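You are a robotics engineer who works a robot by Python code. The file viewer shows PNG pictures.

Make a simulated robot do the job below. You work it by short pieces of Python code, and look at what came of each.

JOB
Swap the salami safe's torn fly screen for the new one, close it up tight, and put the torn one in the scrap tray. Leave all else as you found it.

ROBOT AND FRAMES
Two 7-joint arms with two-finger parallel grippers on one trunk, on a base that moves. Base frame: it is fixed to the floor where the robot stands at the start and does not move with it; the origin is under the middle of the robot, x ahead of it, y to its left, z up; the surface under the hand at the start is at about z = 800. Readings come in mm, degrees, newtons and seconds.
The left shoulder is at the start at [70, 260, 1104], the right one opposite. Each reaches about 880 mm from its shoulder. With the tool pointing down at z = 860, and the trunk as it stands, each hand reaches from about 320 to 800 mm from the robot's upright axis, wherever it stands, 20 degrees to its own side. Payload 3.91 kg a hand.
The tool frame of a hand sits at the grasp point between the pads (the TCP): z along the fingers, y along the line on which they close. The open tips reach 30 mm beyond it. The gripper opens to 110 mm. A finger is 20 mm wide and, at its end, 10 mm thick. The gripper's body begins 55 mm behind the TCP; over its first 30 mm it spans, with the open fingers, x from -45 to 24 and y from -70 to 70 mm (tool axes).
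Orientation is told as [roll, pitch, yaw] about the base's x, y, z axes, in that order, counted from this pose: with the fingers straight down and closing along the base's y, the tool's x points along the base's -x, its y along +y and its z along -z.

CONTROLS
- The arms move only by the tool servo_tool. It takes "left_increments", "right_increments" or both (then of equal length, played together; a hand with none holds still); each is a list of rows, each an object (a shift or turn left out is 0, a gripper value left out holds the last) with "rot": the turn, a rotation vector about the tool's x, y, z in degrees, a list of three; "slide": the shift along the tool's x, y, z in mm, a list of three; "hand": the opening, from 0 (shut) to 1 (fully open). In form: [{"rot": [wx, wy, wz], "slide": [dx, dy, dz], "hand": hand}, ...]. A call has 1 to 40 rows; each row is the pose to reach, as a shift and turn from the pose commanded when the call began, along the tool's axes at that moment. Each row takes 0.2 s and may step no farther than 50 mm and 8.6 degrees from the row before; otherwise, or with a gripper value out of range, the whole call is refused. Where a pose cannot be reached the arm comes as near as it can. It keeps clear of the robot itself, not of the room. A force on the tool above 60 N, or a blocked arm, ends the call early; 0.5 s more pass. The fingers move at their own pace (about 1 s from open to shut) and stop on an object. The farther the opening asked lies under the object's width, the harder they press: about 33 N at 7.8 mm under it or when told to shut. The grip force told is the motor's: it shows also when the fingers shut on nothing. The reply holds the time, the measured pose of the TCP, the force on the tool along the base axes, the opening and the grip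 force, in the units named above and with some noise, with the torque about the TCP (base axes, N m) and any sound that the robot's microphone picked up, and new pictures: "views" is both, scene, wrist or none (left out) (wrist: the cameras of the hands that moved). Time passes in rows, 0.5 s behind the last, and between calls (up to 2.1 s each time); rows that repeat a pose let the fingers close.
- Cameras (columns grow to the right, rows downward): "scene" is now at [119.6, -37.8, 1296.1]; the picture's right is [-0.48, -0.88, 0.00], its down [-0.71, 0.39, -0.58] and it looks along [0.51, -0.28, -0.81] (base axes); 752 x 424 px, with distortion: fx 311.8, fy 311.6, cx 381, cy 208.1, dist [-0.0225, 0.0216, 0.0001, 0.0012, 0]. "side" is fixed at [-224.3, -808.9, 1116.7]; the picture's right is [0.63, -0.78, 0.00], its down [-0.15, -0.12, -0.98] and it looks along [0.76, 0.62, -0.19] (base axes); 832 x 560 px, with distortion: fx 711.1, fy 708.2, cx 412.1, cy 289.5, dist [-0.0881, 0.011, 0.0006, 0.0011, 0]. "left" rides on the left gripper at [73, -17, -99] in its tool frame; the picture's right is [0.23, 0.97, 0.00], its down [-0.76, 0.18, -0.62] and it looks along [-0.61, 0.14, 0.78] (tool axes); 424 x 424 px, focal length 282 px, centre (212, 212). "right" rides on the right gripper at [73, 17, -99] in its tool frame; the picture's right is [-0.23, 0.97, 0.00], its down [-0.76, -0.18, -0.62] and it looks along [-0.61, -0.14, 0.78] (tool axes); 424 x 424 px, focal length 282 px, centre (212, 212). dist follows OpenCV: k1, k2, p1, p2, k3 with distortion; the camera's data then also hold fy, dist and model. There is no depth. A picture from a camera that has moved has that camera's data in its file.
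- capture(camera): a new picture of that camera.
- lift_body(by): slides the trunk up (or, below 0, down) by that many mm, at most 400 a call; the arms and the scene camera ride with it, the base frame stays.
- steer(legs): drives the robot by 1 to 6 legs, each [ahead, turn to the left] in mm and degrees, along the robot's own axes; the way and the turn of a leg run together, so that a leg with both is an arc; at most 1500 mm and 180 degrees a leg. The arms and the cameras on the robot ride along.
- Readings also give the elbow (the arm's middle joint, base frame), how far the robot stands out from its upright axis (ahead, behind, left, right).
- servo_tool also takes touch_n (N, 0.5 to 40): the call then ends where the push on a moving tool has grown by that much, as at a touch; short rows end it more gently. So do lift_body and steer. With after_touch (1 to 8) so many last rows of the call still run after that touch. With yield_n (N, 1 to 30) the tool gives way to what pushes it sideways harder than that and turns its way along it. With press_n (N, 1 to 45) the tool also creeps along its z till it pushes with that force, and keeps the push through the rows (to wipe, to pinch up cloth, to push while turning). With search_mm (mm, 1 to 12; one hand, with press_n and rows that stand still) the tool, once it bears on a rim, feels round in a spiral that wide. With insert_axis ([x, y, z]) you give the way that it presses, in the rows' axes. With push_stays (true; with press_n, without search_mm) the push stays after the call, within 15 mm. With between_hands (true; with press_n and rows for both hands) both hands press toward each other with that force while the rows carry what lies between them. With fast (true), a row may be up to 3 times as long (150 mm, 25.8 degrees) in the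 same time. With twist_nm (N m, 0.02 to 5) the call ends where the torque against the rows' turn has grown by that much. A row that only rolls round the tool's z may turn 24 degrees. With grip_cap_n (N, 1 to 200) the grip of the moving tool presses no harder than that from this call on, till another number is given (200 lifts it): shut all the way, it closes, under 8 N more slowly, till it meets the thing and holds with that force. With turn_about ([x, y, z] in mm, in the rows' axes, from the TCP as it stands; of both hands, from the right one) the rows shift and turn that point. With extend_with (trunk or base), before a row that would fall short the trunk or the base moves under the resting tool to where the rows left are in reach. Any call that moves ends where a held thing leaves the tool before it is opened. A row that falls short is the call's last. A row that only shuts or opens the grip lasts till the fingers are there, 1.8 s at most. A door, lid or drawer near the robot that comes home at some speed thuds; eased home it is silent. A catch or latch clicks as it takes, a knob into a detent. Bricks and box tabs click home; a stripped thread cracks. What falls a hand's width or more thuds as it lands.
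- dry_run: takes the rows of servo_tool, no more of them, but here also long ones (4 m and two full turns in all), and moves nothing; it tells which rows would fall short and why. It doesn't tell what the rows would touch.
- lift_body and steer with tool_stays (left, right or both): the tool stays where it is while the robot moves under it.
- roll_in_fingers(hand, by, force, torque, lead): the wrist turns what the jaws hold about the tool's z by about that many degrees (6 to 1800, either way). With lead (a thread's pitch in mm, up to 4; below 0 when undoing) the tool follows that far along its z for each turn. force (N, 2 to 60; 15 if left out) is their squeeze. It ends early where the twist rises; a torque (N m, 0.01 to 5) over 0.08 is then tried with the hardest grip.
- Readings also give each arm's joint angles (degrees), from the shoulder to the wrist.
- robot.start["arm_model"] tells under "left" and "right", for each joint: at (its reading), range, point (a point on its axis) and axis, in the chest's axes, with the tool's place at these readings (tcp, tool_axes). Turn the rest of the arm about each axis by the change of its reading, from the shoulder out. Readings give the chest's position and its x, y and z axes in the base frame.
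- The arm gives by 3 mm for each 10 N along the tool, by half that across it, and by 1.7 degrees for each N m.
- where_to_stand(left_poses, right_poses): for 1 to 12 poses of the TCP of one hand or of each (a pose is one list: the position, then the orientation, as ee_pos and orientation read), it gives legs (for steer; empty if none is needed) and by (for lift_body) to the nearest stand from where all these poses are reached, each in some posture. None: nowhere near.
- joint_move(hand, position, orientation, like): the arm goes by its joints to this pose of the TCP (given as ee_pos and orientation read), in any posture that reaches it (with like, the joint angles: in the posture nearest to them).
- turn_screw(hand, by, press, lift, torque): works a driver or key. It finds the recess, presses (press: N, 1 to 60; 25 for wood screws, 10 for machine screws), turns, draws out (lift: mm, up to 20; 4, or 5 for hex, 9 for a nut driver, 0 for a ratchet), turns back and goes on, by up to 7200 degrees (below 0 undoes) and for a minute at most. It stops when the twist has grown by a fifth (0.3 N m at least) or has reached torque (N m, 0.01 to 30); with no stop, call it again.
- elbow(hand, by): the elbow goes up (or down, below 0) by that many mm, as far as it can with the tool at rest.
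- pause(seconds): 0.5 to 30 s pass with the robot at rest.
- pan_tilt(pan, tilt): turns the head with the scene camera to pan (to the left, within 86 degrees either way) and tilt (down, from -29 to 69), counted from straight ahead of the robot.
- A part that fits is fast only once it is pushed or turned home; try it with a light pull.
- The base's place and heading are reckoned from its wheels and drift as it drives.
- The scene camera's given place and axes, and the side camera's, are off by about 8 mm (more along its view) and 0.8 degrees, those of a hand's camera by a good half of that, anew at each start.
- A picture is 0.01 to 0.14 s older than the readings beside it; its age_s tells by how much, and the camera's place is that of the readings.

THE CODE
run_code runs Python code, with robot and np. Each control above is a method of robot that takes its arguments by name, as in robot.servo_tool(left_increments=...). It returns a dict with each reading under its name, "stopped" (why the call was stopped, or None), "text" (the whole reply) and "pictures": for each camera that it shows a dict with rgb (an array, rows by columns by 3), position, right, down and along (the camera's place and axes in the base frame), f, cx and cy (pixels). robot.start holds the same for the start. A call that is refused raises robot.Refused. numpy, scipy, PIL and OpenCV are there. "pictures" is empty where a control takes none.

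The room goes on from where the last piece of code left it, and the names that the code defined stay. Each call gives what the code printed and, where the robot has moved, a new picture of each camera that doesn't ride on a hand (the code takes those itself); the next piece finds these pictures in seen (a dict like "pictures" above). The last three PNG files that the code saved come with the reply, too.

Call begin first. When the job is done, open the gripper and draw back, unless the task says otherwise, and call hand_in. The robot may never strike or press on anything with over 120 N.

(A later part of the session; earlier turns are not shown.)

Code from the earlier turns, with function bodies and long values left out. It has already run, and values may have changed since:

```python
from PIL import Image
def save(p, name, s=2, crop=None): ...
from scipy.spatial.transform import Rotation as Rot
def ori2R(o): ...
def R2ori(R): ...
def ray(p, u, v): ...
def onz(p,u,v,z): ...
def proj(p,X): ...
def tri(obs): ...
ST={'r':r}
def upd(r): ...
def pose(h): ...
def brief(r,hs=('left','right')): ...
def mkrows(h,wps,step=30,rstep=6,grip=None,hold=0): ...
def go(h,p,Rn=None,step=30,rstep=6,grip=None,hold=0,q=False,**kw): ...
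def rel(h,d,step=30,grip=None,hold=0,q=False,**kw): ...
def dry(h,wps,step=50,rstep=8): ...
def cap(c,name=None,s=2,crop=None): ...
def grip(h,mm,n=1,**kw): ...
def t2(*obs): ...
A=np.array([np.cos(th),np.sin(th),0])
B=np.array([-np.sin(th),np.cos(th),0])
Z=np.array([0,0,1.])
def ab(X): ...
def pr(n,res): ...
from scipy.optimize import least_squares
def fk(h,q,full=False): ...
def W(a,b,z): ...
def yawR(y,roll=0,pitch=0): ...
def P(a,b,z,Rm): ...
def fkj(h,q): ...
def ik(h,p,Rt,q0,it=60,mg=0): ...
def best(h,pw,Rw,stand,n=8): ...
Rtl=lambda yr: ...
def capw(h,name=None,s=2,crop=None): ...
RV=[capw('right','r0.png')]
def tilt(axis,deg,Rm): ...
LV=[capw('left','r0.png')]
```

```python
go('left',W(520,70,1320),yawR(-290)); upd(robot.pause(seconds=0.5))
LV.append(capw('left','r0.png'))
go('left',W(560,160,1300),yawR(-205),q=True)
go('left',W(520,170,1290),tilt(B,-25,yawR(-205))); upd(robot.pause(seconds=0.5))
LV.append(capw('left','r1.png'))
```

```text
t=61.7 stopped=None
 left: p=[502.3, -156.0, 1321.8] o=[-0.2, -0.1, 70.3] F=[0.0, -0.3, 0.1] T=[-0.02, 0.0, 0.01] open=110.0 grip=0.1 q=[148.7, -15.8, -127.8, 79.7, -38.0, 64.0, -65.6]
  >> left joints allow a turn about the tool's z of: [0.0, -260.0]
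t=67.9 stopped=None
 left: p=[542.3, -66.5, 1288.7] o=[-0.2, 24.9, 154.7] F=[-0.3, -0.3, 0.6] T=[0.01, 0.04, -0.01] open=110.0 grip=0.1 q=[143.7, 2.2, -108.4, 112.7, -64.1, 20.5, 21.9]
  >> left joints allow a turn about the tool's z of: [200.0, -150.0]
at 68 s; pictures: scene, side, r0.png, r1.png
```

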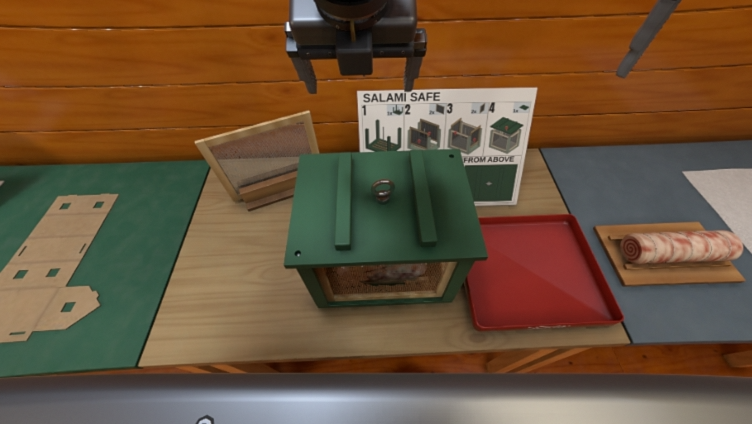

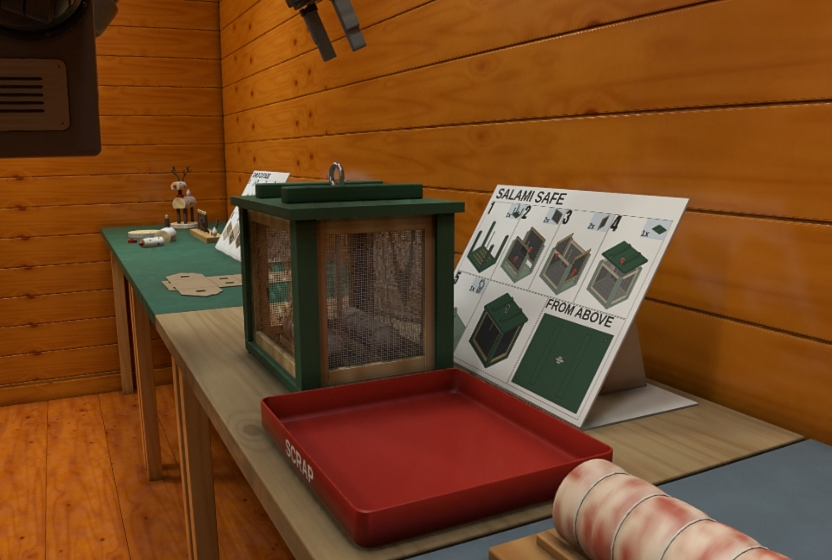

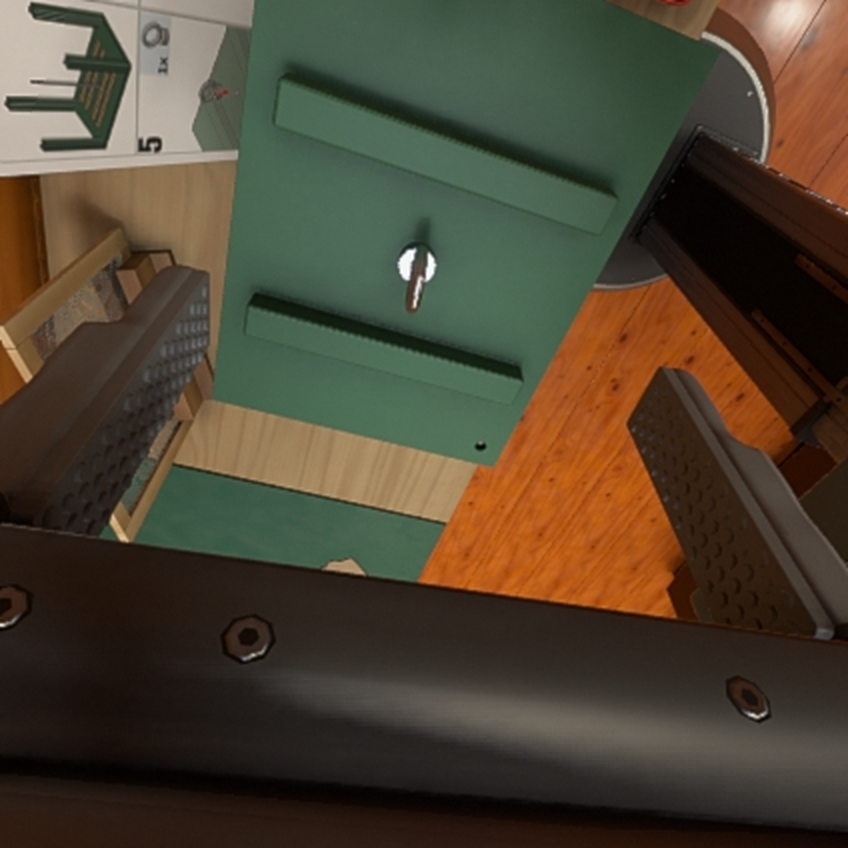

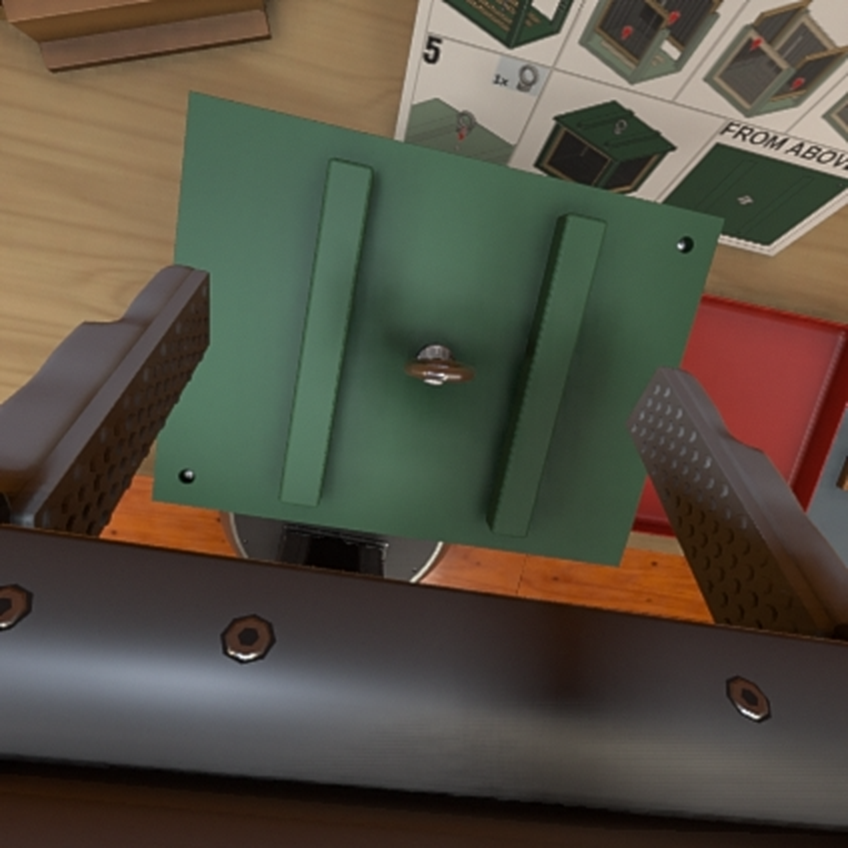

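```python
obs=[(RV[0],dict(FR=(171,193),BR=(368,476),hBR=(376.5,453.5))),
(RV[1],dict(FL=(181,47),hFL=(233.5,79.5),FR=(368,480),BR=(655,430),hBR=(629,415))),
(RV[2],dict(BL=(104,133),FL=(283,461),hFL=(295.5,438),hBR=(699,11))),
(RV[3],dict(BR=(191,46),hBR=(234,85),FR=(622,15),FL=(566,455),hFL=(546,439.5),BL=(303,466))),
(RV[4],dict(BR=(215,70),hBR=(253,106),FR=(643,39))),
(RV[5],dict(FR=(225,190),BR=(413,498),hBR=(421.5,462.5))),
(LV[0],dict(BL=(274,335))),
(LV[1],dict(hFL=(270.5,51.5),BL=(666,110),FR=(232,457),BR=(498,499),hBR=(485,480))),
(LV[2],dict(BL=(168,26),BR=(735,173),hBR=(688,199),FR=(578,467),hFL=(211.5,384))),
(LV[3],dict(FR=(722,47),FL=(494,467),hFL=(480.5,446),BL=(214,400))),
(LV[4],dict(BL=(190,91),BR=(724,219),hBR=(685,245),FR=(620,567),FL=(152,500),hFL=(187,476)))]
def corr(p,c):
    Rc=np.array([p['right'],p['down'],p['along']]).T
    Rn=Rc@Rot.from_rotvec(np.radians(c[3:6])).as_matrix()
    q=dict(p); q['position']=p['position']+Rc@c[:3]; q['right'],q['down'],q['along']=Rn.T
    return q
def lidpts(g):
    a,b,z,yw,ha,hb,ia,ib=g
    u=Rot.from_euler('z',yw,degrees=True).apply(A); v=np.cross(Z,u); c=W(a,b,z)
    return dict(FL=c-ha*u+hb*v,FR=c-ha*u-hb*v,BL=c+ha*u+hb*v,BR=c+ha*u-hb*v,hFL=c-ia*u+ib*v,hBR=c+ia*u-ib*v)
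def res(x):
    Pn=lidpts(x[:8]); out=[]
    for p,d in obs:
        q=corr(p,x[8:14] if p['h']=='right' else x[14:20])
        for k,uv in d.items(): out+=list(proj(q,Pn[k])[0]-np.array(uv)/2)
    out+=list(x[8:11]/4*0.5)+list(x[11:14]/0.45*0.5)+list(x[14:17]/4*0.5)+list(x[17:20]/0.45*0.5)
    return np.array(out)
s=least_squares(res,np.r_[497,141,1058,0,120,153,100,133,np.zeros(12)])
print(s.x[:8],s.x[8:14],s.x[14:]); print(np.sqrt(np.mean(s.fun[:-12]**2))); print(s.fun.round(1))
cov=np.linalg.inv(s.jac.T@s.jac)*0.25; print(np.sqrt(np.diag(cov)))
CAL={'right':s.x[8:14].copy(),'left':s.x[14:20].copy()}; LID=s.x[:8].copy()
def C(p): return corr(p,CAL[p['h']])
```

```text
[ 505.35  141.88 1053.44    0.6   118.39  158.27   98.94  138.86] [ 1.26  4.24  3.12  0.15 -0.18 -0.14] [-3.26 -2.99  7.87  0.13 -0.08 -0.03]
0.6106186908938559
[-0.8  1.4 -1.5  1.3 -0.3  0.4  0.9 -0.5  0.5 -0.5 -0.2  0.1  0.3 -0.3  0.4 -0.   0.2  0.5 -0.9  0.1 -0.1 -0.  -0.8  0.6 -0.3 -0.3  0.1 -0.8  0.4 -1.3  0.5
 -0.5  0.2 -0.7 -0.2 -0.5 -0.3  0.3  0.5  0.6  0.1  0.2  1.   0.1 -0.  -0.4  0.2 -0.1 -1.1  0.4 -0.6 -0.4 -0.4 -0.4 -1.1 -0.9  0.4 -0.5 -0.5 -0.3  0.2  0.5
  1.1 -0.1  0.8  0.   0.8  0.5  0.4  0.  -0.7  2.2  0.4  0.6  0.7  0.4  0.3  0.1 -0.2  0.  -0.2 -0.7  0.1 -0.7 -0.2 -0.6 -0.  -0.2 -0.1 -0.3  0.2  0.5  0.4
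  0.2 -0.2 -0.2 -0.4 -0.4  1.   0.1 -0.1 -0. ]
[0.11 0.11 0.54 0.13 0.3  0.35 0.3  0.35 1.15 0.96 0.9  0.13 0.15 0.15 1.13 0.91 0.87 0.13 0.15 0.12]
at 68 s; pictures: none, as the robot has not moved
```

```python
from PIL import ImageDraw
def zoom(p,X,half=25,s=8,marks=None):
    q=C(p) if 'h' in p else p
    u,v=proj(q,X)[0]; u0,v0=int(u)-half,int(v)-half
    im=Image.fromarray(p['rgb']).crop((u0,v0,u0+2*half,v0+2*half)).resize((2*half*s,2*half*s),Image.BICUBIC)
    d=ImageDraw.Draw(im)
    if marks is not None:
        for m in proj(q,marks):
            x,y=(m[0]-u0)*s,(m[1]-v0)*s; d.ellipse((x-1.5,y-1.5,x+1.5,y+1.5),fill=(255,0,0))
    d.text((3,3),f'{u0},{v0}',fill=(255,255,0))
    return im
def sheet(ims,name,cols=3):
    w=max(i.width for i in ims); h=max(i.height for i in ims); rows=(len(ims)+cols-1)//cols
    o=Image.new('RGB',(w*cols,h*rows))
    for k,i in enumerate(ims): o.paste(i,(k%cols*w,k//cols*h))
    o.save(name)
def tw(*o):
    X,e=tri([(C(p),u/2,v/2) for p,u,v in o]); return ab(X),e
print('ring c',tw((RV[0],517,297),(RV[2],451,300),(LV[2],424,326),(RV[5],532,214),(LV[4],439,371),(RV[4],440,352)))
print('collar top',tw((RV[3],421,304),(RV[4],438,343),(RV[5],533,217),(LV[1],403,326),(LV[3],417,265),(RV[1],469,287)))
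print('L batten top front-left',tw((RV[1],276,208),(RV[3],555,399),(LV[4],281,501),(LV[1],260,183)))
print('L batten top back-left',tw((RV[1],633,117),(RV[3],304,408),(LV[4],331,160),(LV[2],316,124)))
print('L batten top back-right',tw((RV[1],633,161),(RV[3],299,382),(LV[4],370,169),(LV[2],361,131)))
print('L batten top front-right',tw((RV[1],290,244),(RV[3],557,372),(LV[4],317,505),(LV[1],259,221)))
t=np.linspace(0,2*np.pi,24)
def ringpts(c,yaw,Rr):
    v=Rot.from_euler('z',yaw,degrees=True).apply(B); return np.array([c+Rr*(np.cos(k)*v+np.sin(k)*Z) for k in t])
c=W(505.3,141.9,1088)
mk=np.vstack([ringpts(c,0,17),[c]])
sheet([zoom(p,c,marks=mk) for p in (RV[0],RV[2],RV[4],RV[5],LV[2],LV[4])],'z.png')
```

```text
ring c (array([ 505.22,  142.31, 1087.33]), [0.9, 0.8, 0.3, 0.3, 1.3, 0.5])
collar top (array([ 505.7 ,  141.42, 1064.9 ]), [0.6, 1.0, 0.6, 0.2, 0.9, 1.4])
L batten top front-left (array([ 408.35,  218.61, 1078.9 ]), [0.4, 0.9, 0.7, 0.6])
L batten top back-left (array([ 601.08,  220.1 , 1078.31]), [0.9, 0.7, 0.5, 1.0])
L batten top back-right (array([ 601.93,  198.27, 1074.48]), [1.3, 0.8, 1.4, 0.1])
L batten top front-right (array([ 408.03,  196.57, 1075.97]), [0.3, 0.4, 0.2, 0.5])
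at 68 s; pictures: z.png
```

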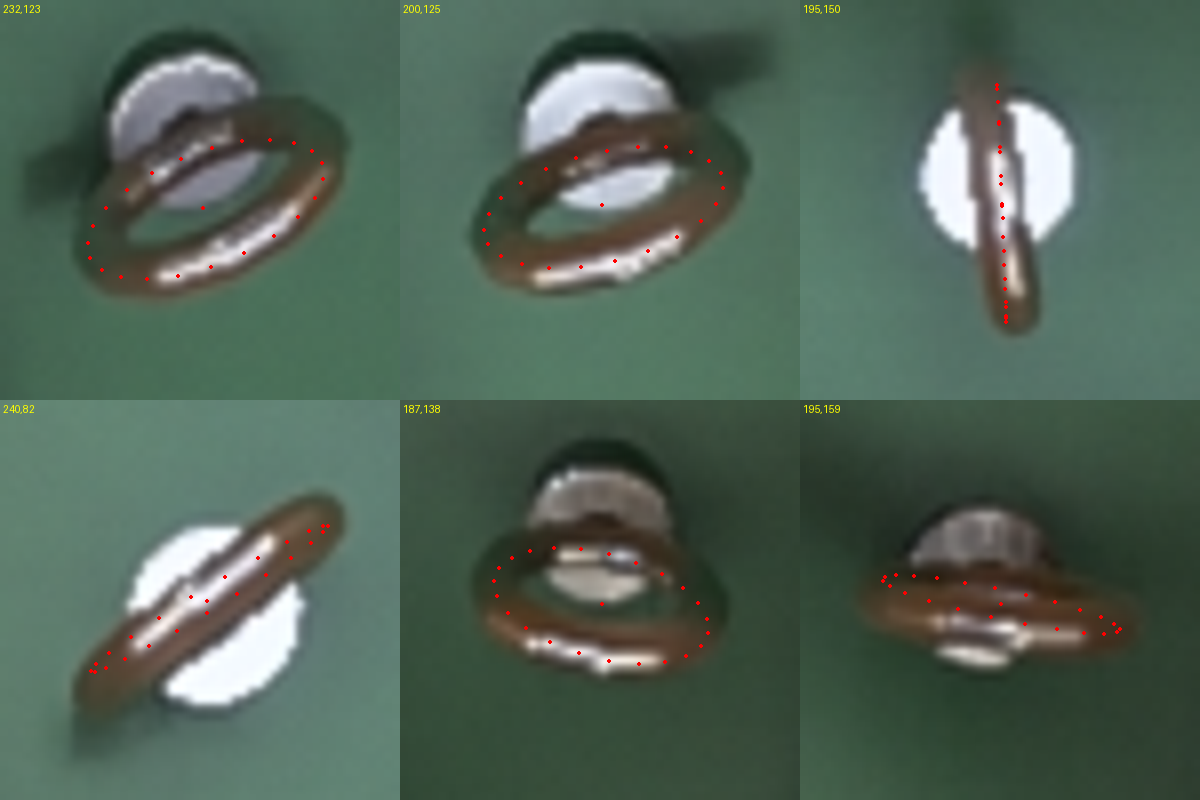

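```python
go('left',W(480,480,1300),yawR(-205),q=True)
go('right',W(480,-20,1280),yawR(-150),q=True,grip=0.0)
go('right',W(500,25,1200),yawR(-298),q=True)
go('right',W(500,25,1098),yawR(-298))
r=rel('right',[0,0,-22],step=2,touch_n=3)
print(ab(pose('right')[0]))
r=upd(robot.pause(seconds=0.5)); brief(r,('right',))
rel('right',[0,0,70])
```

```text
t=81.9 stopped=None
 right: p=[466.8, -190.4, 1097.6] o=[0.0, 0.2, 62.2] F=[-0.6, 0.6, 0.5] T=[0.0, -0.01, 0.03] open=0.1 grip=25.3 q=[114.8, 16.8, -112.5, 117.4, -66.1, 14.3, 99.7]
  >> right joints allow a turn about the tool's z of: [70.0, -270.0]
t=84.2 stopped=stopped in row 9 (right hand): the force on the tool changed by as much as was asked; the commanded pose now lies on the row's line, as far along as the tool got
 right: p=[465.6, -189.0, 1084.3] o=[0.0, 0.2, 62.2] F=[0.3, 0.0, 0.8] T=[0.03, 0.0, -0.01] open=0.1 grip=25.3 q=[113.1, 16.6, -113.0, 117.4, -65.9, 12.4, 99.8]
  >> right joints allow a turn about the tool's z of: [70.0, -270.0] | stopped in row 9 (right hand): the force on the tool changed by as much as was asked; the commanded pose now lies on the row's line, as far along as the tool got
[ 501.85   25.48 1084.3 ]
t=84.7 stopped=None
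 right: p=[465.6, -189.0, 1084.3] o=[0.0, 0.2, 62.2] F=[-1.2, 0.2, 0.4] T=[0.02, 0.01, -0.03] open=0.1 grip=25.0 q=[113.0, 16.6, -113.0, 117.4, -65.9, 12.4, 99.8]
t=85.9 stopped=None
 right: p=[464.6, -190.1, 1154.2] o=[-0.3, 0.0, 62.0] F=[-0.4, 0.1, -0.3] T=[-0.01, 0.02, 0.0] open=0.1 grip=25.1 q=[120.4, 18.2, -108.3, 117.2, -69.3, 21.7, 99.5]
  >> right joints allow a turn about the tool's z of: [70.0, -270.0]
at 86 s; pictures: scene, side
```

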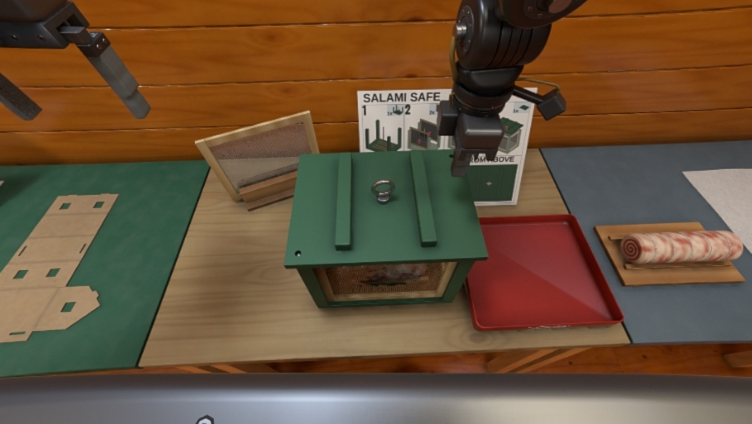

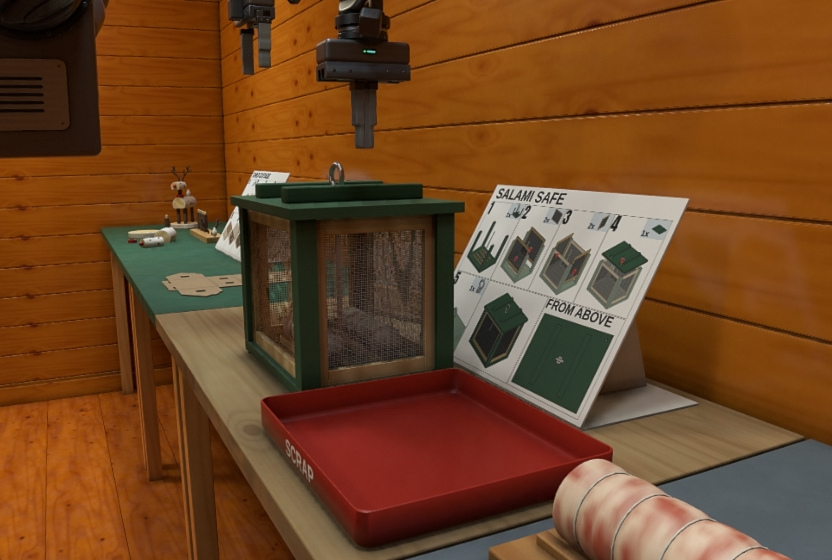

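```python
def fine(h,p,Rn,tol=0.5,n=3,q=False,**kw):
    for k in range(n):
        pc,Rc=pose(h); e=np.linalg.norm(pc-p); ea=np.degrees(np.linalg.norm(Rot.from_matrix(Rc.T@Rn).as_rotvec()))
        if e<tol and ea<0.25: break
        r=go(h,p,Rn,hold=1,q=True,**kw)
        if r['stopped']: break
    if not q: brief(ST['r'],(h,)); print('  ab',ab(pose(h)[0]))
    return ST['r']
NUT=W(505.3,141.9,0)
go('right',NUT+Z*1160,yawR(62),grip=54/110,hold=3,q=True)
fine('right',NUT+Z*1150,yawR(62))
p1=capw('right','r0.png')
go('right',NUT+Z*1099,yawR(62),step=10,touch_n=5,q=True)
fine('right',NUT+Z*1099,yawR(62))
p2=capw('right','r1.png')
```

```text
t=89.2 stopped=None
 right: p=[516.7, -85.4, 1150.8] o=[0.0, 0.0, 61.8] F=[-0.8, 0.3, -0.7] T=[0.0, -0.04, 0.0] open=54.3 grip=0.1 q=[118.4, 1.2, -105.2, 104.0, -68.8, 24.0, 104.7]
  >> right joints allow a turn about the tool's z of: [70.0, -290.0]
  ab [ 504.38  140.97 1150.8 ]
t=93.2 stopped=None
 right: p=[518.1, -87.4, 1099.4] o=[0.0, 0.0, 61.8] F=[-0.9, 0.0, -0.5] T=[-0.01, 0.0, 0.0] open=54.3 grip=0.1 q=[113.4, 0.3, -108.9, 104.6, -66.1, 18.1, 105.3]
  >> right joints allow a turn about the tool's z of: [70.0, -290.0]
  ab [ 506.49  139.75 1099.4 ]
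at 93 s; pictures: scene, side, r0.png, r1.png
```

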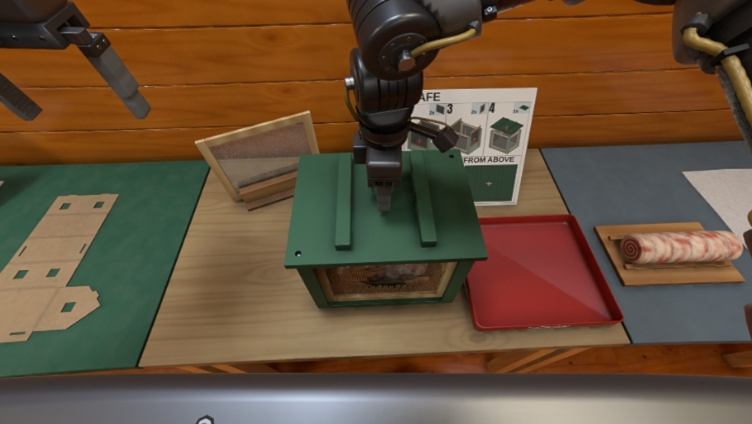

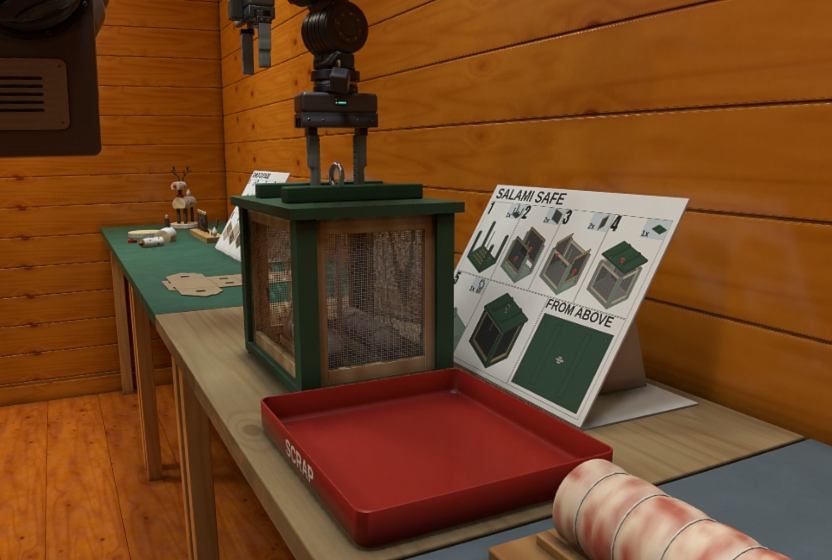

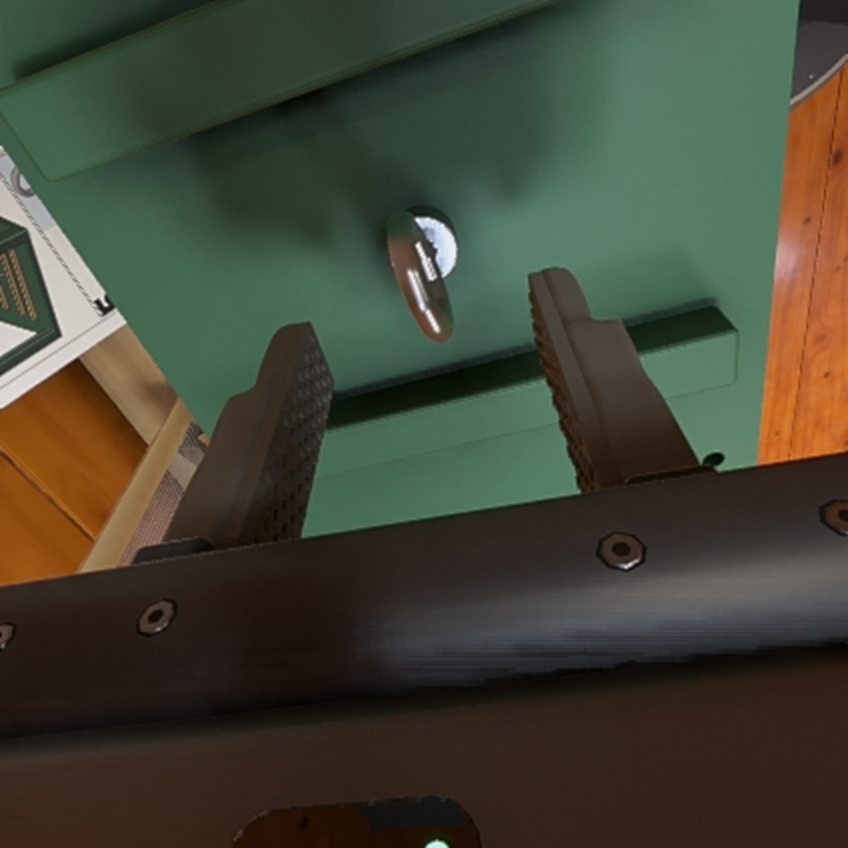

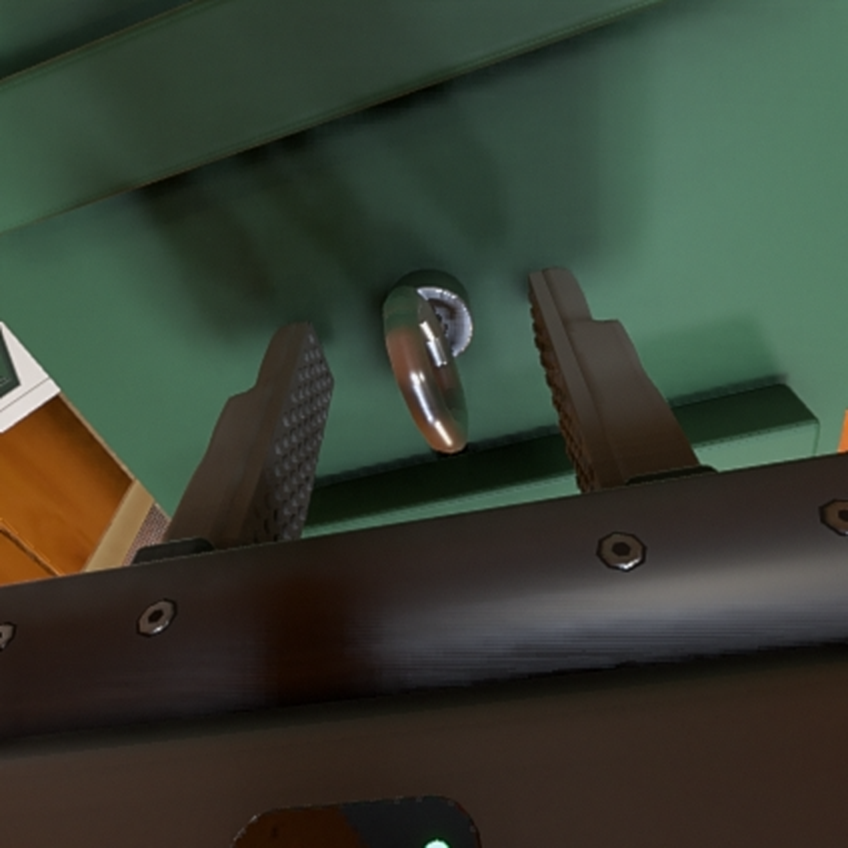

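```python
for k in range(2):
    r=upd(robot.pause(seconds=0.5)); print('pause',ab(pose('right')[0]),r['right_joint angles'],r['chest position'])
for k in range(4):
    r=go('right',NUT+Z*1099,yawR(62),hold=0,q=True); print(ab(pose('right')[0]),r['right_orientation'],r['right_joint angles'],r['chest position'])
    r=upd(robot.pause(seconds=0.5)); print('  pause',ab(pose('right')[0]))
```

```text
pause [ 506.54  139.88 1099.3 ] [113.4, 0.3, -108.9, 104.6, -66.1, 18.1, 105.3] [120.7, 124.9, 1303.7]
pause [ 506.41  139.93 1099.2 ] [113.4, 0.3, -108.9, 104.6, -66.1, 18.1, 105.3] [120.7, 124.9, 1303.7]
[ 505.04  142.16 1099.7 ] [0.0, 0.0, 61.9] [113.4, 0.0, -108.8, 104.6, -66.1, 18.0, 105.6] [120.7, 125.0, 1303.7]
  pause [ 504.95  142.12 1099.6 ]
[ 504.56  142.48 1098.6 ] [0.1, -0.1, 62.4] [113.3, 0.0, -108.9, 104.5, -66.0, 17.9, 105.1] [120.6, 124.9, 1303.7]
  pause [ 504.51  142.58 1098.7 ]
[ 506.33  140.33 1099.2 ] [0.0, 0.0, 61.9] [113.3, 0.1, -108.9, 104.3, -66.1, 18.1, 105.3] [120.6, 124.8, 1303.7]
  pause [ 506.42  140.38 1099.  ]
[ 505.46  142.91 1099.8 ] [0.0, 0.1, 61.9] [113.3, -0.1, -108.8, 104.3, -66.2, 18.0, 105.5] [120.6, 125.0, 1303.7]
  pause [ 505.51  142.82 1099.8 ]
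at 98 s; pictures: scene, side
```

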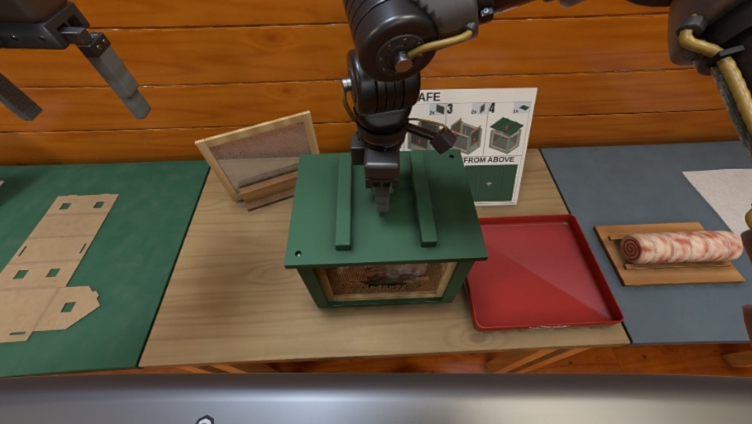

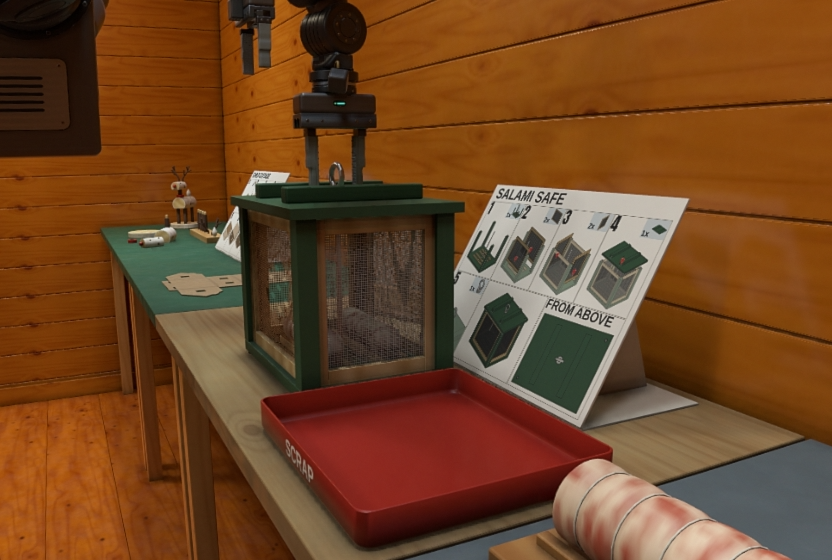

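```python
def fine(h,p,Rn,tol=0.6,n=5,q=False,gain=0.55,**kw):
    for k in range(n):
        pc,Rc=pose(h); e=np.linalg.norm(pc-p); rv=Rot.from_matrix(Rc.T@Rn).as_rotvec(); ea=np.degrees(np.linalg.norm(rv))
        if e<tol and ea<0.3: break
        g=gain if e<4 else 1.0
        r=go(h,pc+(p-pc)*g,Rc@Rot.from_rotvec(rv*(gain if ea<1 else 1)).as_matrix(),q=True,**kw)
        if r['stopped']: break
    if not q: brief(ST['r'],(h,)); print('  ab',ab(pose(h)[0]))
    return ST['r']
def ft(h,s=1.0):
    r=upd(robot.pause(seconds=s)); F=np.array(r[h+'_ft_force']); T=np.array(r[h+'_wrist_torque'])
    print('  pos',ab(pose(h)[0]),'ori',r[h+'_orientation'],'F(ab)',ab(F),'T(ab)',ab(T),'open',r[h+'_opening'],'g',r[h+'_grip_force']); return ab(F),ab(T)
fine('right',NUT+Z*1099,yawR(62))
ft('right')
p3=capw('right')
def circ(c,r,n=24): return np.array([c+r*(np.cos(k)*A+np.sin(k)*B) for k in np.linspace(0,2*np.pi,n)])
c=NUT+Z*1088
mk=np.vstack([ringpts(c,-3,16.5),circ(NUT+Z*1066,12),circ(NUT+Z*1054,12)])
grip('right',14)
grip('right',0,grip_cap_n=10)
ft('right')
p4=capw('right')
sheet([zoom(p,c,half=55,s=5,marks=mk) for p in (p1,p3,p4)],'z.png')
```

```text
t=100.7 stopped=None
 right: p=[517.9, -84.9, 1099.5] o=[0.0, 0.2, 62.3] F=[0.0, -0.2, 0.0] T=[0.01, 0.01, 0.01] open=54.3 grip=0.0 q=[113.2, -0.1, -108.8, 104.3, -66.1, 17.9, 105.0]
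  >> right joints allow a turn about the tool's z of: [70.0, -290.0]
  ab [ 505.26  141.93 1099.5 ]
  pos [ 505.12  141.98 1099.6 ] ori [0.0, 0.0, 62.4] F(ab) [ 0.59  0.16 -0.4 ] T(ab) [ 0.    0.01 -0.02] open 54.3 g 0.0
t=102.7 stopped=None
 right: p=[518.0, -84.7, 1099.4] o=[0.0, 0.0, 62.4] F=[0.0, -0.6, -0.2] T=[-0.01, -0.02, -0.01] open=14.3 grip=0.0 q=[113.2, -0.1, -108.9, 104.3, -66.1, 18.0, 104.9]
  >> right joints allow a turn about the tool's z of: [70.0, -290.0]
t=103.9 stopped=None
 right: p=[518.3, -84.5, 1099.3] o=[0.0, 0.1, 62.4] F=[1.1, -2.4, 0.4] T=[0.08, 0.0, 0.05] open=7.8 grip=24.1 q=[113.2, -0.2, -108.8, 104.3, -66.2, 17.9, 104.9]
  >> right joints allow a turn about the tool's z of: [70.0, -290.0]
  pos [ 505.45  142.46 1099.3 ] ori [0.0, 0.1, 62.4] F(ab) [ 1.43 -1.65  0.1 ] T(ab) [0.01 0.   0.04] open 7.8 g 23.9
at 105 s; pictures: scene, side, z.png
```

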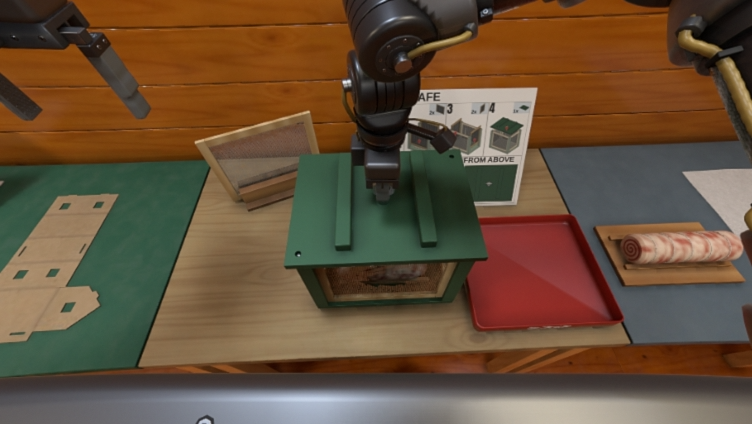

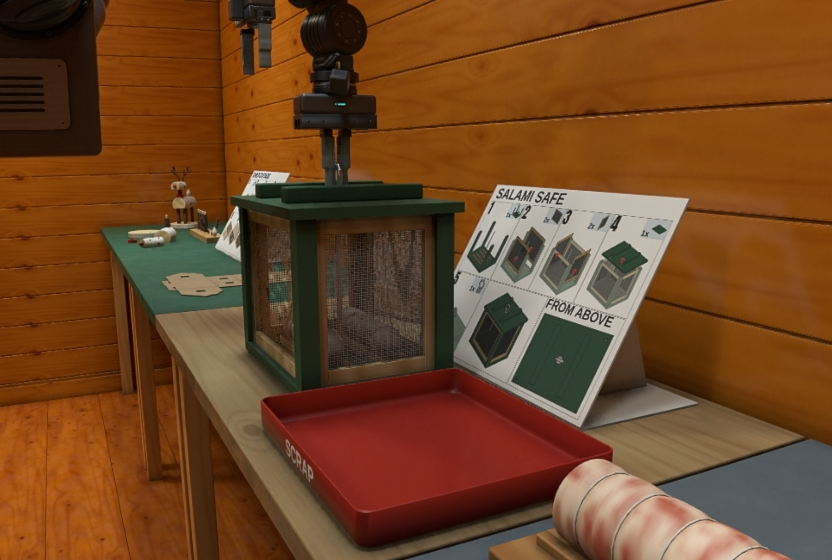

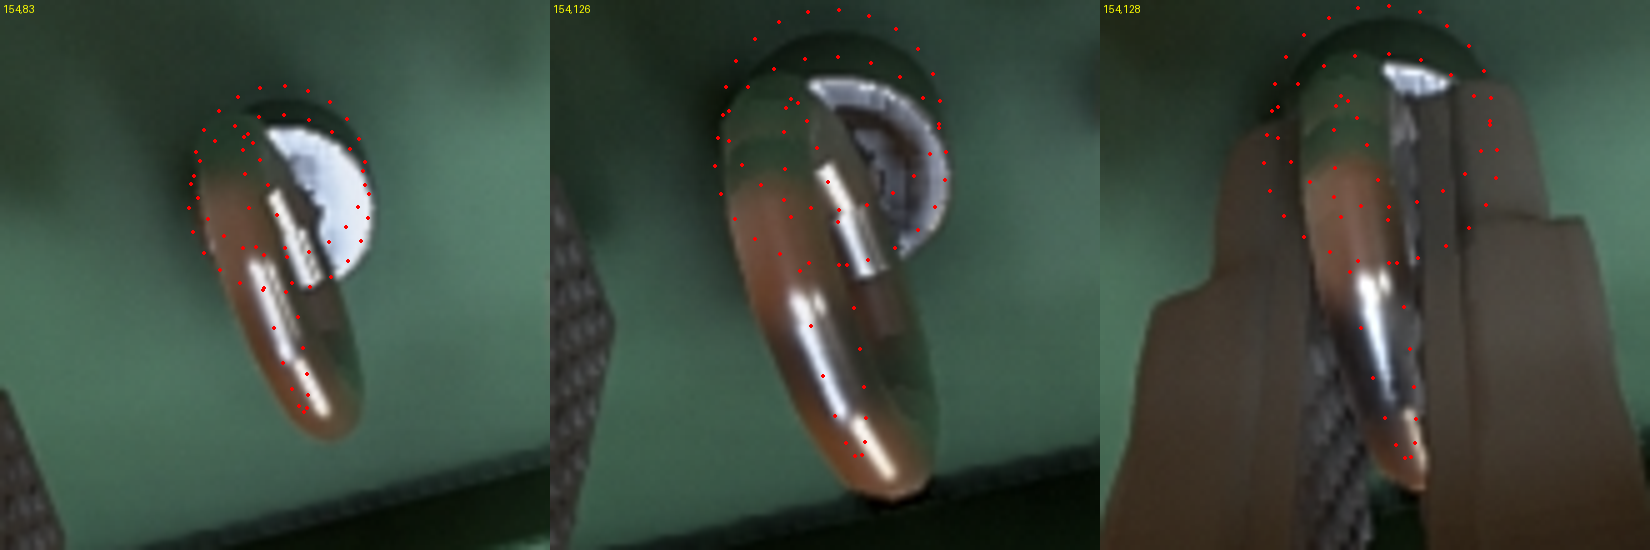

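```python
NOM={'right':dict(position=np.array([73,17,-99.])),'left':dict(position=np.array([73,-17,-99.]))}
for h,V in (('right',RV),('left',LV)):
    ps=[];Rs=[]
    for p in V[3:] if h=='right' else V:
        ps.append(p['tR'].T@(p['position']-p['tp'])); Rs.append(p['tR'].T@np.array([p['right'],p['down'],p['along']]).T)
    Rm=Rot.from_matrix(Rs).mean().as_matrix(); print(np.mean(ps,0),Rm.T)
    NOM[h]=dict(position=np.mean(ps,0),right=Rm[:,0],down=Rm[:,1],along=Rm[:,2],f=V[0]['f'],cx=212.,cy=212.,h=h)
ims=[]
for h,p in (('right',RV[5]),('left',LV[4])):
    q=dict(NOM[h]); q['rgb']=p['rgb']
    for sy in (-1,1):
        mk=np.array([[x,sy*55,z] for x in (-10,10) for z in (30,20,10,0)])
        print(h,sy,proj(C(q),mk[[0,4]])*2)
        ims.append(zoom(q,[0,sy*55,25],half=35,s=8,marks=mk))
sheet(ims,'z.png',2)
```

```text
[ 73.85  16.4  -97.85] [[-0.23  0.97 -0.  ]
 [-0.76 -0.18 -0.62]
 [-0.61 -0.14  0.78]]
[ 73.6  -16.58 -97.92] [[ 0.23  0.97  0.  ]
 [-0.76  0.18 -0.62]
 [-0.61  0.14  0.78]]
right -1 [[240.56 397.91]
 [207.81 336.69]]
right 1 [[645.55 318.52]
 [646.51 242.47]]
left -1 [[207.34 342.72]
 [206.67 266.28]]
left 1 [[624.73 422.94]
 [660.13 361.72]]
at 105 s; pictures: z.png
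```

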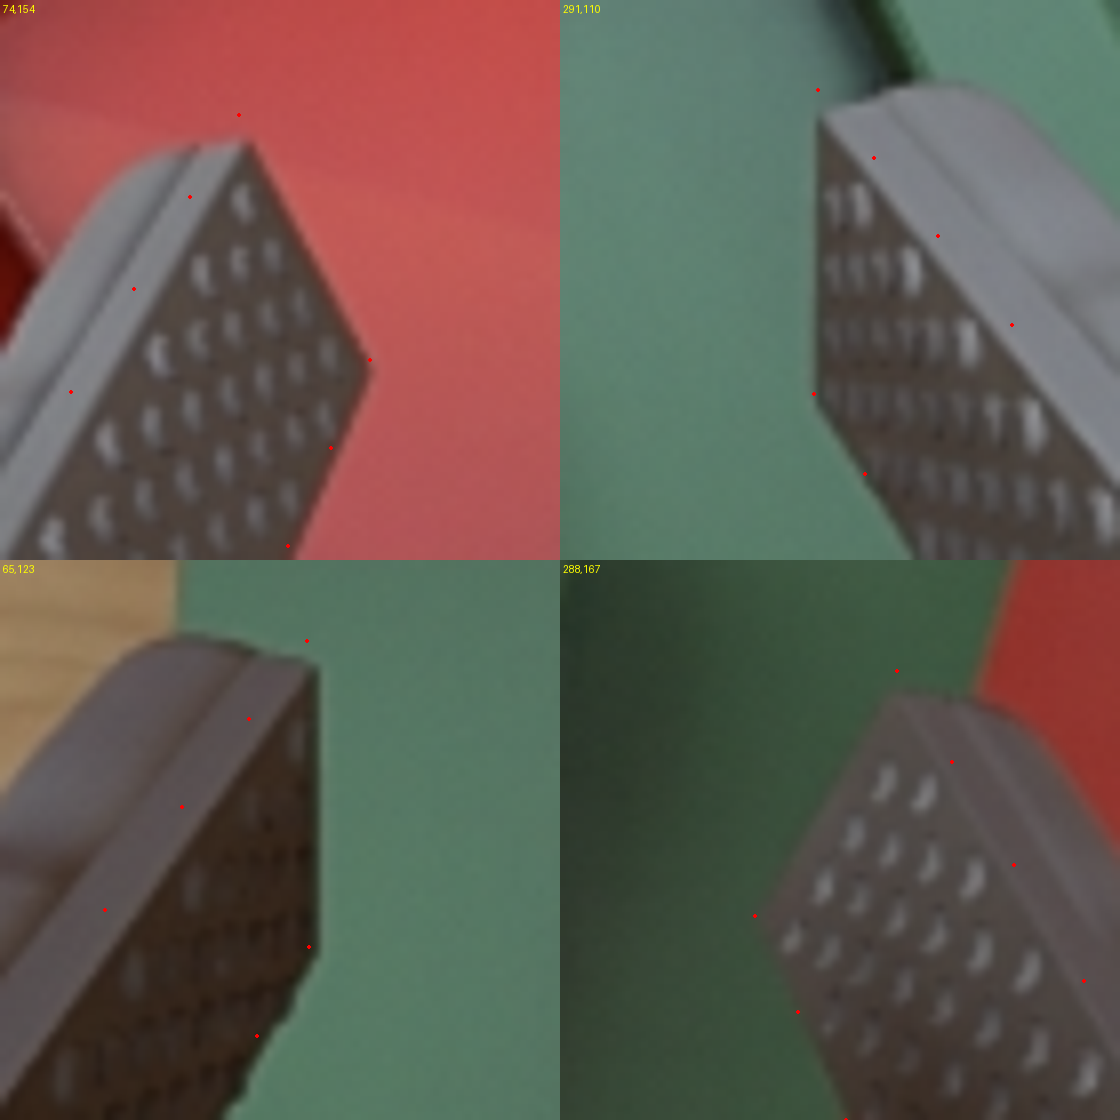

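```python
FT={'right':{(1,-1):(105.1,171.6),(-1,-1):(120.6,200.1),(1,1):(323.4,124.75),(-1,1):(322.75,160.1)},
    'left':{(1,-1):(104.75,136.4),(-1,-1):(104.9,172.25),(1,1):(330.1,183.75),(-1,1):(312.4,212)}}
def res2(x):
    out=list(res(x[:20]))
    for h in FT:
        q=corr(NOM[h],x[8:14] if h=='right' else x[14:20])
        for (sx,sy),uv in FT[h].items(): out+=list(1.5*(proj(q,[sx*x[20],sy*55,30])[0]-uv))
    out.append((x[2]-1054.2)*1.0)
    return np.array(out)
s=least_squares(res2,np.r_[s.x[:20],9.5])
print(s.x[:8],s.x[8:14],s.x[14:]); print(np.sqrt(np.mean(s.fun[:102]**2))); print(s.fun[-17:].round(1))
CAL={'right':s.x[8:14].copy(),'left':s.x[14:20].copy()}; LID=s.x[:8].copy()
NUT=W(LID[0],LID[1],0)
c=NUT+Z*1088
mk=np.vstack([ringpts(c,-3,16),circ(NUT+Z*1066,12),circ(NUT+Z*1054,12)])
sheet([zoom(p,c,half=55,s=5,marks=mk) for p in (p1,p3,p4)],'z.png')
```

```text
[ 505.41  141.92 1053.68    0.57  118.41  158.37   99.02  138.94] [ 0.98  2.7   2.55 -0.08 -0.17 -0.1 ] [-3.8  -4.27  7.2  -0.07 -0.01  0.    9.45]
0.6043344717786899
[ 0.1 -0.5 -0.1 -0.3 -0.1  0.   0.1  0.4 -0.2  0.2 -0.1  0.  -0.6 -0.5  0.9  0.1 -0.5]
at 105 s; pictures: z.png
```

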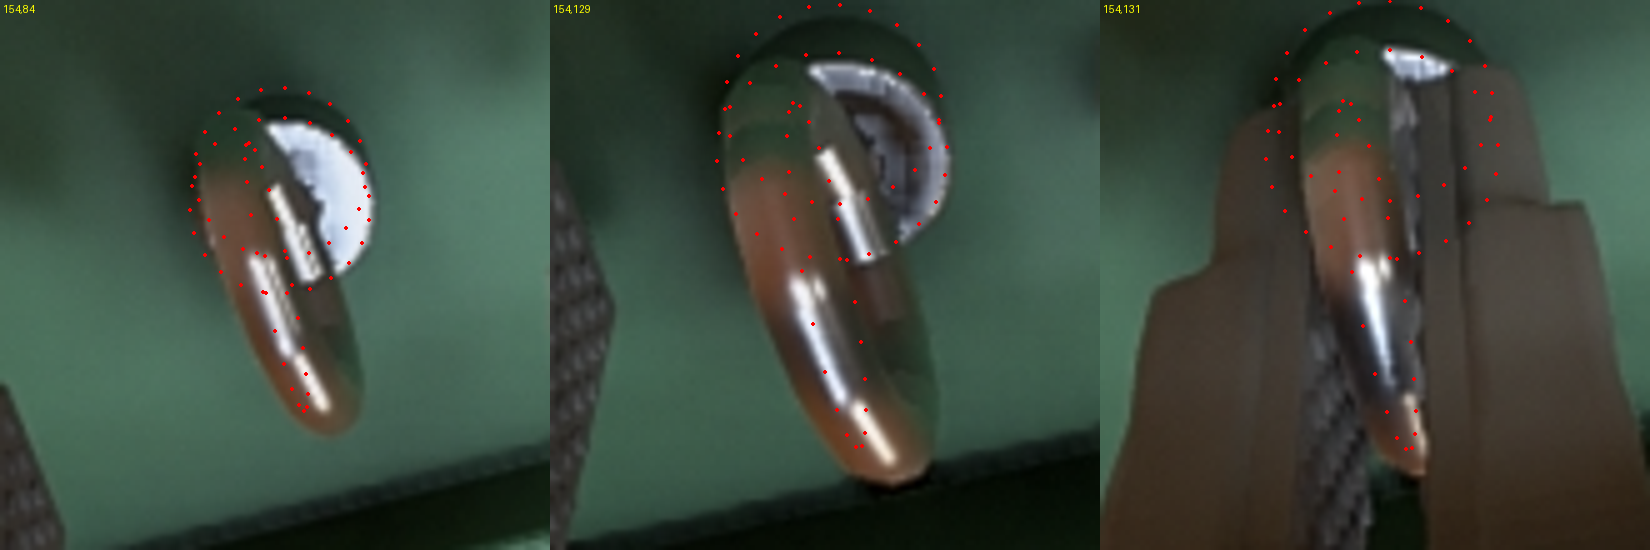

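```python
SREF=cap('scene'); DREF=cap('side')
grip('right',0,grip_cap_n=200)
ft('right')
def turn(h,deg,dz=0,n=None,rs=8,q=False,**kw):
    # deg: yaw about world +z (tool points down), dz: rise in mm
    n=n or int(np.ceil(abs(deg)/rs))
    rows=[{'rot':[0,0,-deg*i/n],'slide':[0,0,-dz*i/n]} for i in range(1,n+1)]
    r=upd(robot.servo_tool(**{h+'_increments':rows},**kw))
    if not q or r['stopped']: brief(r,(h,))
    return r
for k in range(3):
    r=turn('right',4,rs=2,twist_nm=1.0,q=True); ft('right',0.5)
    if r['stopped']: break
```

```text
t=105.2 stopped=None
 right: p=[518.3, -84.5, 1099.3] o=[0.0, 0.1, 62.4] F=[1.2, -1.6, 0.9] T=[-0.01, -0.02, 0.03] open=7.8 grip=24.0 q=[113.2, -0.2, -108.8, 104.3, -66.2, 17.9, 104.9]
  >> right joints allow a turn about the tool's z of: [70.0, -290.0]
  pos [ 505.45  142.46 1099.3 ] ori [0.0, 0.1, 62.4] F(ab) [ 1.04 -1.28  0.3 ] T(ab) [ 0.02 -0.04  0.04] open 7.8 g 25.0
  pos [ 505.45  142.46 1099.3 ] ori [0.0, 0.1, 66.0] F(ab) [-0.86 -0.51  0.6 ] T(ab) [ 0.01 -0.   -0.05] open 7.8 g 24.5
  pos [ 505.32  142.51 1099.3 ] ori [-0.1, 0.1, 70.1] F(ab) [-0.96 -0.78  0.6 ] T(ab) [-0.02 -0.02 -0.08] open 7.8 g 24.2
  pos [ 505.32  142.51 1099.3 ] ori [0.0, 0.0, 74.1] F(ab) [-1.21 -0.24  0.2 ] T(ab) [ 0.12  0.02 -0.08] open 7.8 g 24.1
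at 110 s; pictures: scene, side
```

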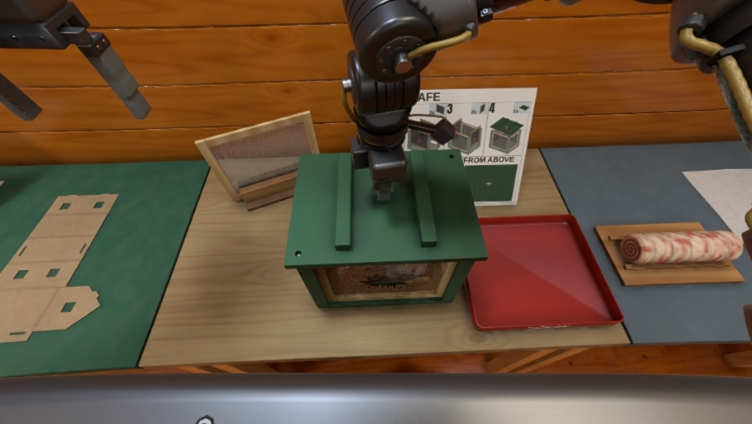

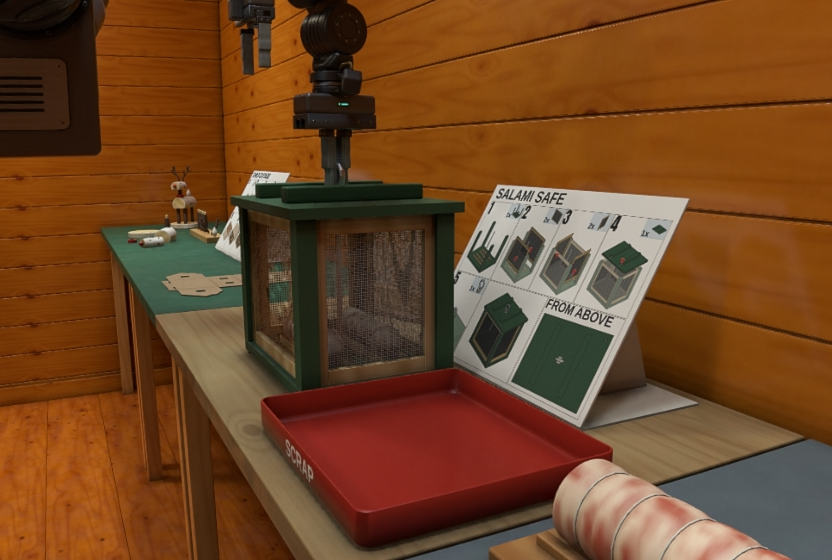

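```python
for d in (18,30,30,45,45):
    r=turn('right',d,dz=d/360*1.25,rs=8,twist_nm=0.6,q=True); ft('right',0.5)
    if r['stopped']: break
TURNED=180
def dz(h,d,step=1,**kw):
    n=max(1,int(np.ceil(abs(d)/step)))
    return upd(robot.servo_tool(**{h+'_increments':[{'slide':[0,0,-d*i/n]} for i in range(1,n+1)]},**kw))
dz('right',1.5); ft('right',0.5)
dz('right',-1.5); ft('right',0.5)
p=capw('right','r0.png')
```

```text
pos [ 505.14  142.42 1099.3 ] ori [0.1, 0.1, 92.2] F(ab) [ 1.42 -2.1  -2.  ] T(ab) [-0.01 -0.04  0.01] open 7.8 g 24.6
  pos [ 504.82  142.16 1099.4 ] ori [0.1, 0.2, 122.5] F(ab) [-3.76 -0.21  0.  ] T(ab) [ 0.03 -0.05 -0.05] open 7.8 g 24.2
  pos [ 504.76  141.81 1099.6 ] ori [0.1, 0.1, 152.5] F(ab) [-2.82 -1.53 -0.6 ] T(ab) [0.05 0.   0.  ] open 7.8 g 24.2
  pos [ 504.99  141.8  1099.  ] ori [0.0, 0.1, -162.7] F(ab) [-1.49 -3.67 -0.4 ] T(ab) [-0.   -0.02 -0.06] open 7.8 g 24.7
  pos [ 505.56  141.52 1099.2 ] ori [0.0, 0.2, -117.4] F(ab) [-0.79 -2.57 -0.4 ] T(ab) [-0.02  0.01 -0.02] open 7.8 g 24.1
  pos [ 505.56  141.52 1099.2 ] ori [0.0, 0.2, -117.4] F(ab) [-1.44 -1.88 -1.8 ] T(ab) [ 0.03 -0.07 -0.04] open 7.8 g 25.0
  pos [ 505.52  141.61 1099.2 ] ori [0.0, 0.2, -117.4] F(ab) [ 0.71 -3.42 -0.4 ] T(ab) [ 0.02  0.01 -0.02] open 7.8 g 24.5
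at 121 s; pictures: scene, side, r0.png
```

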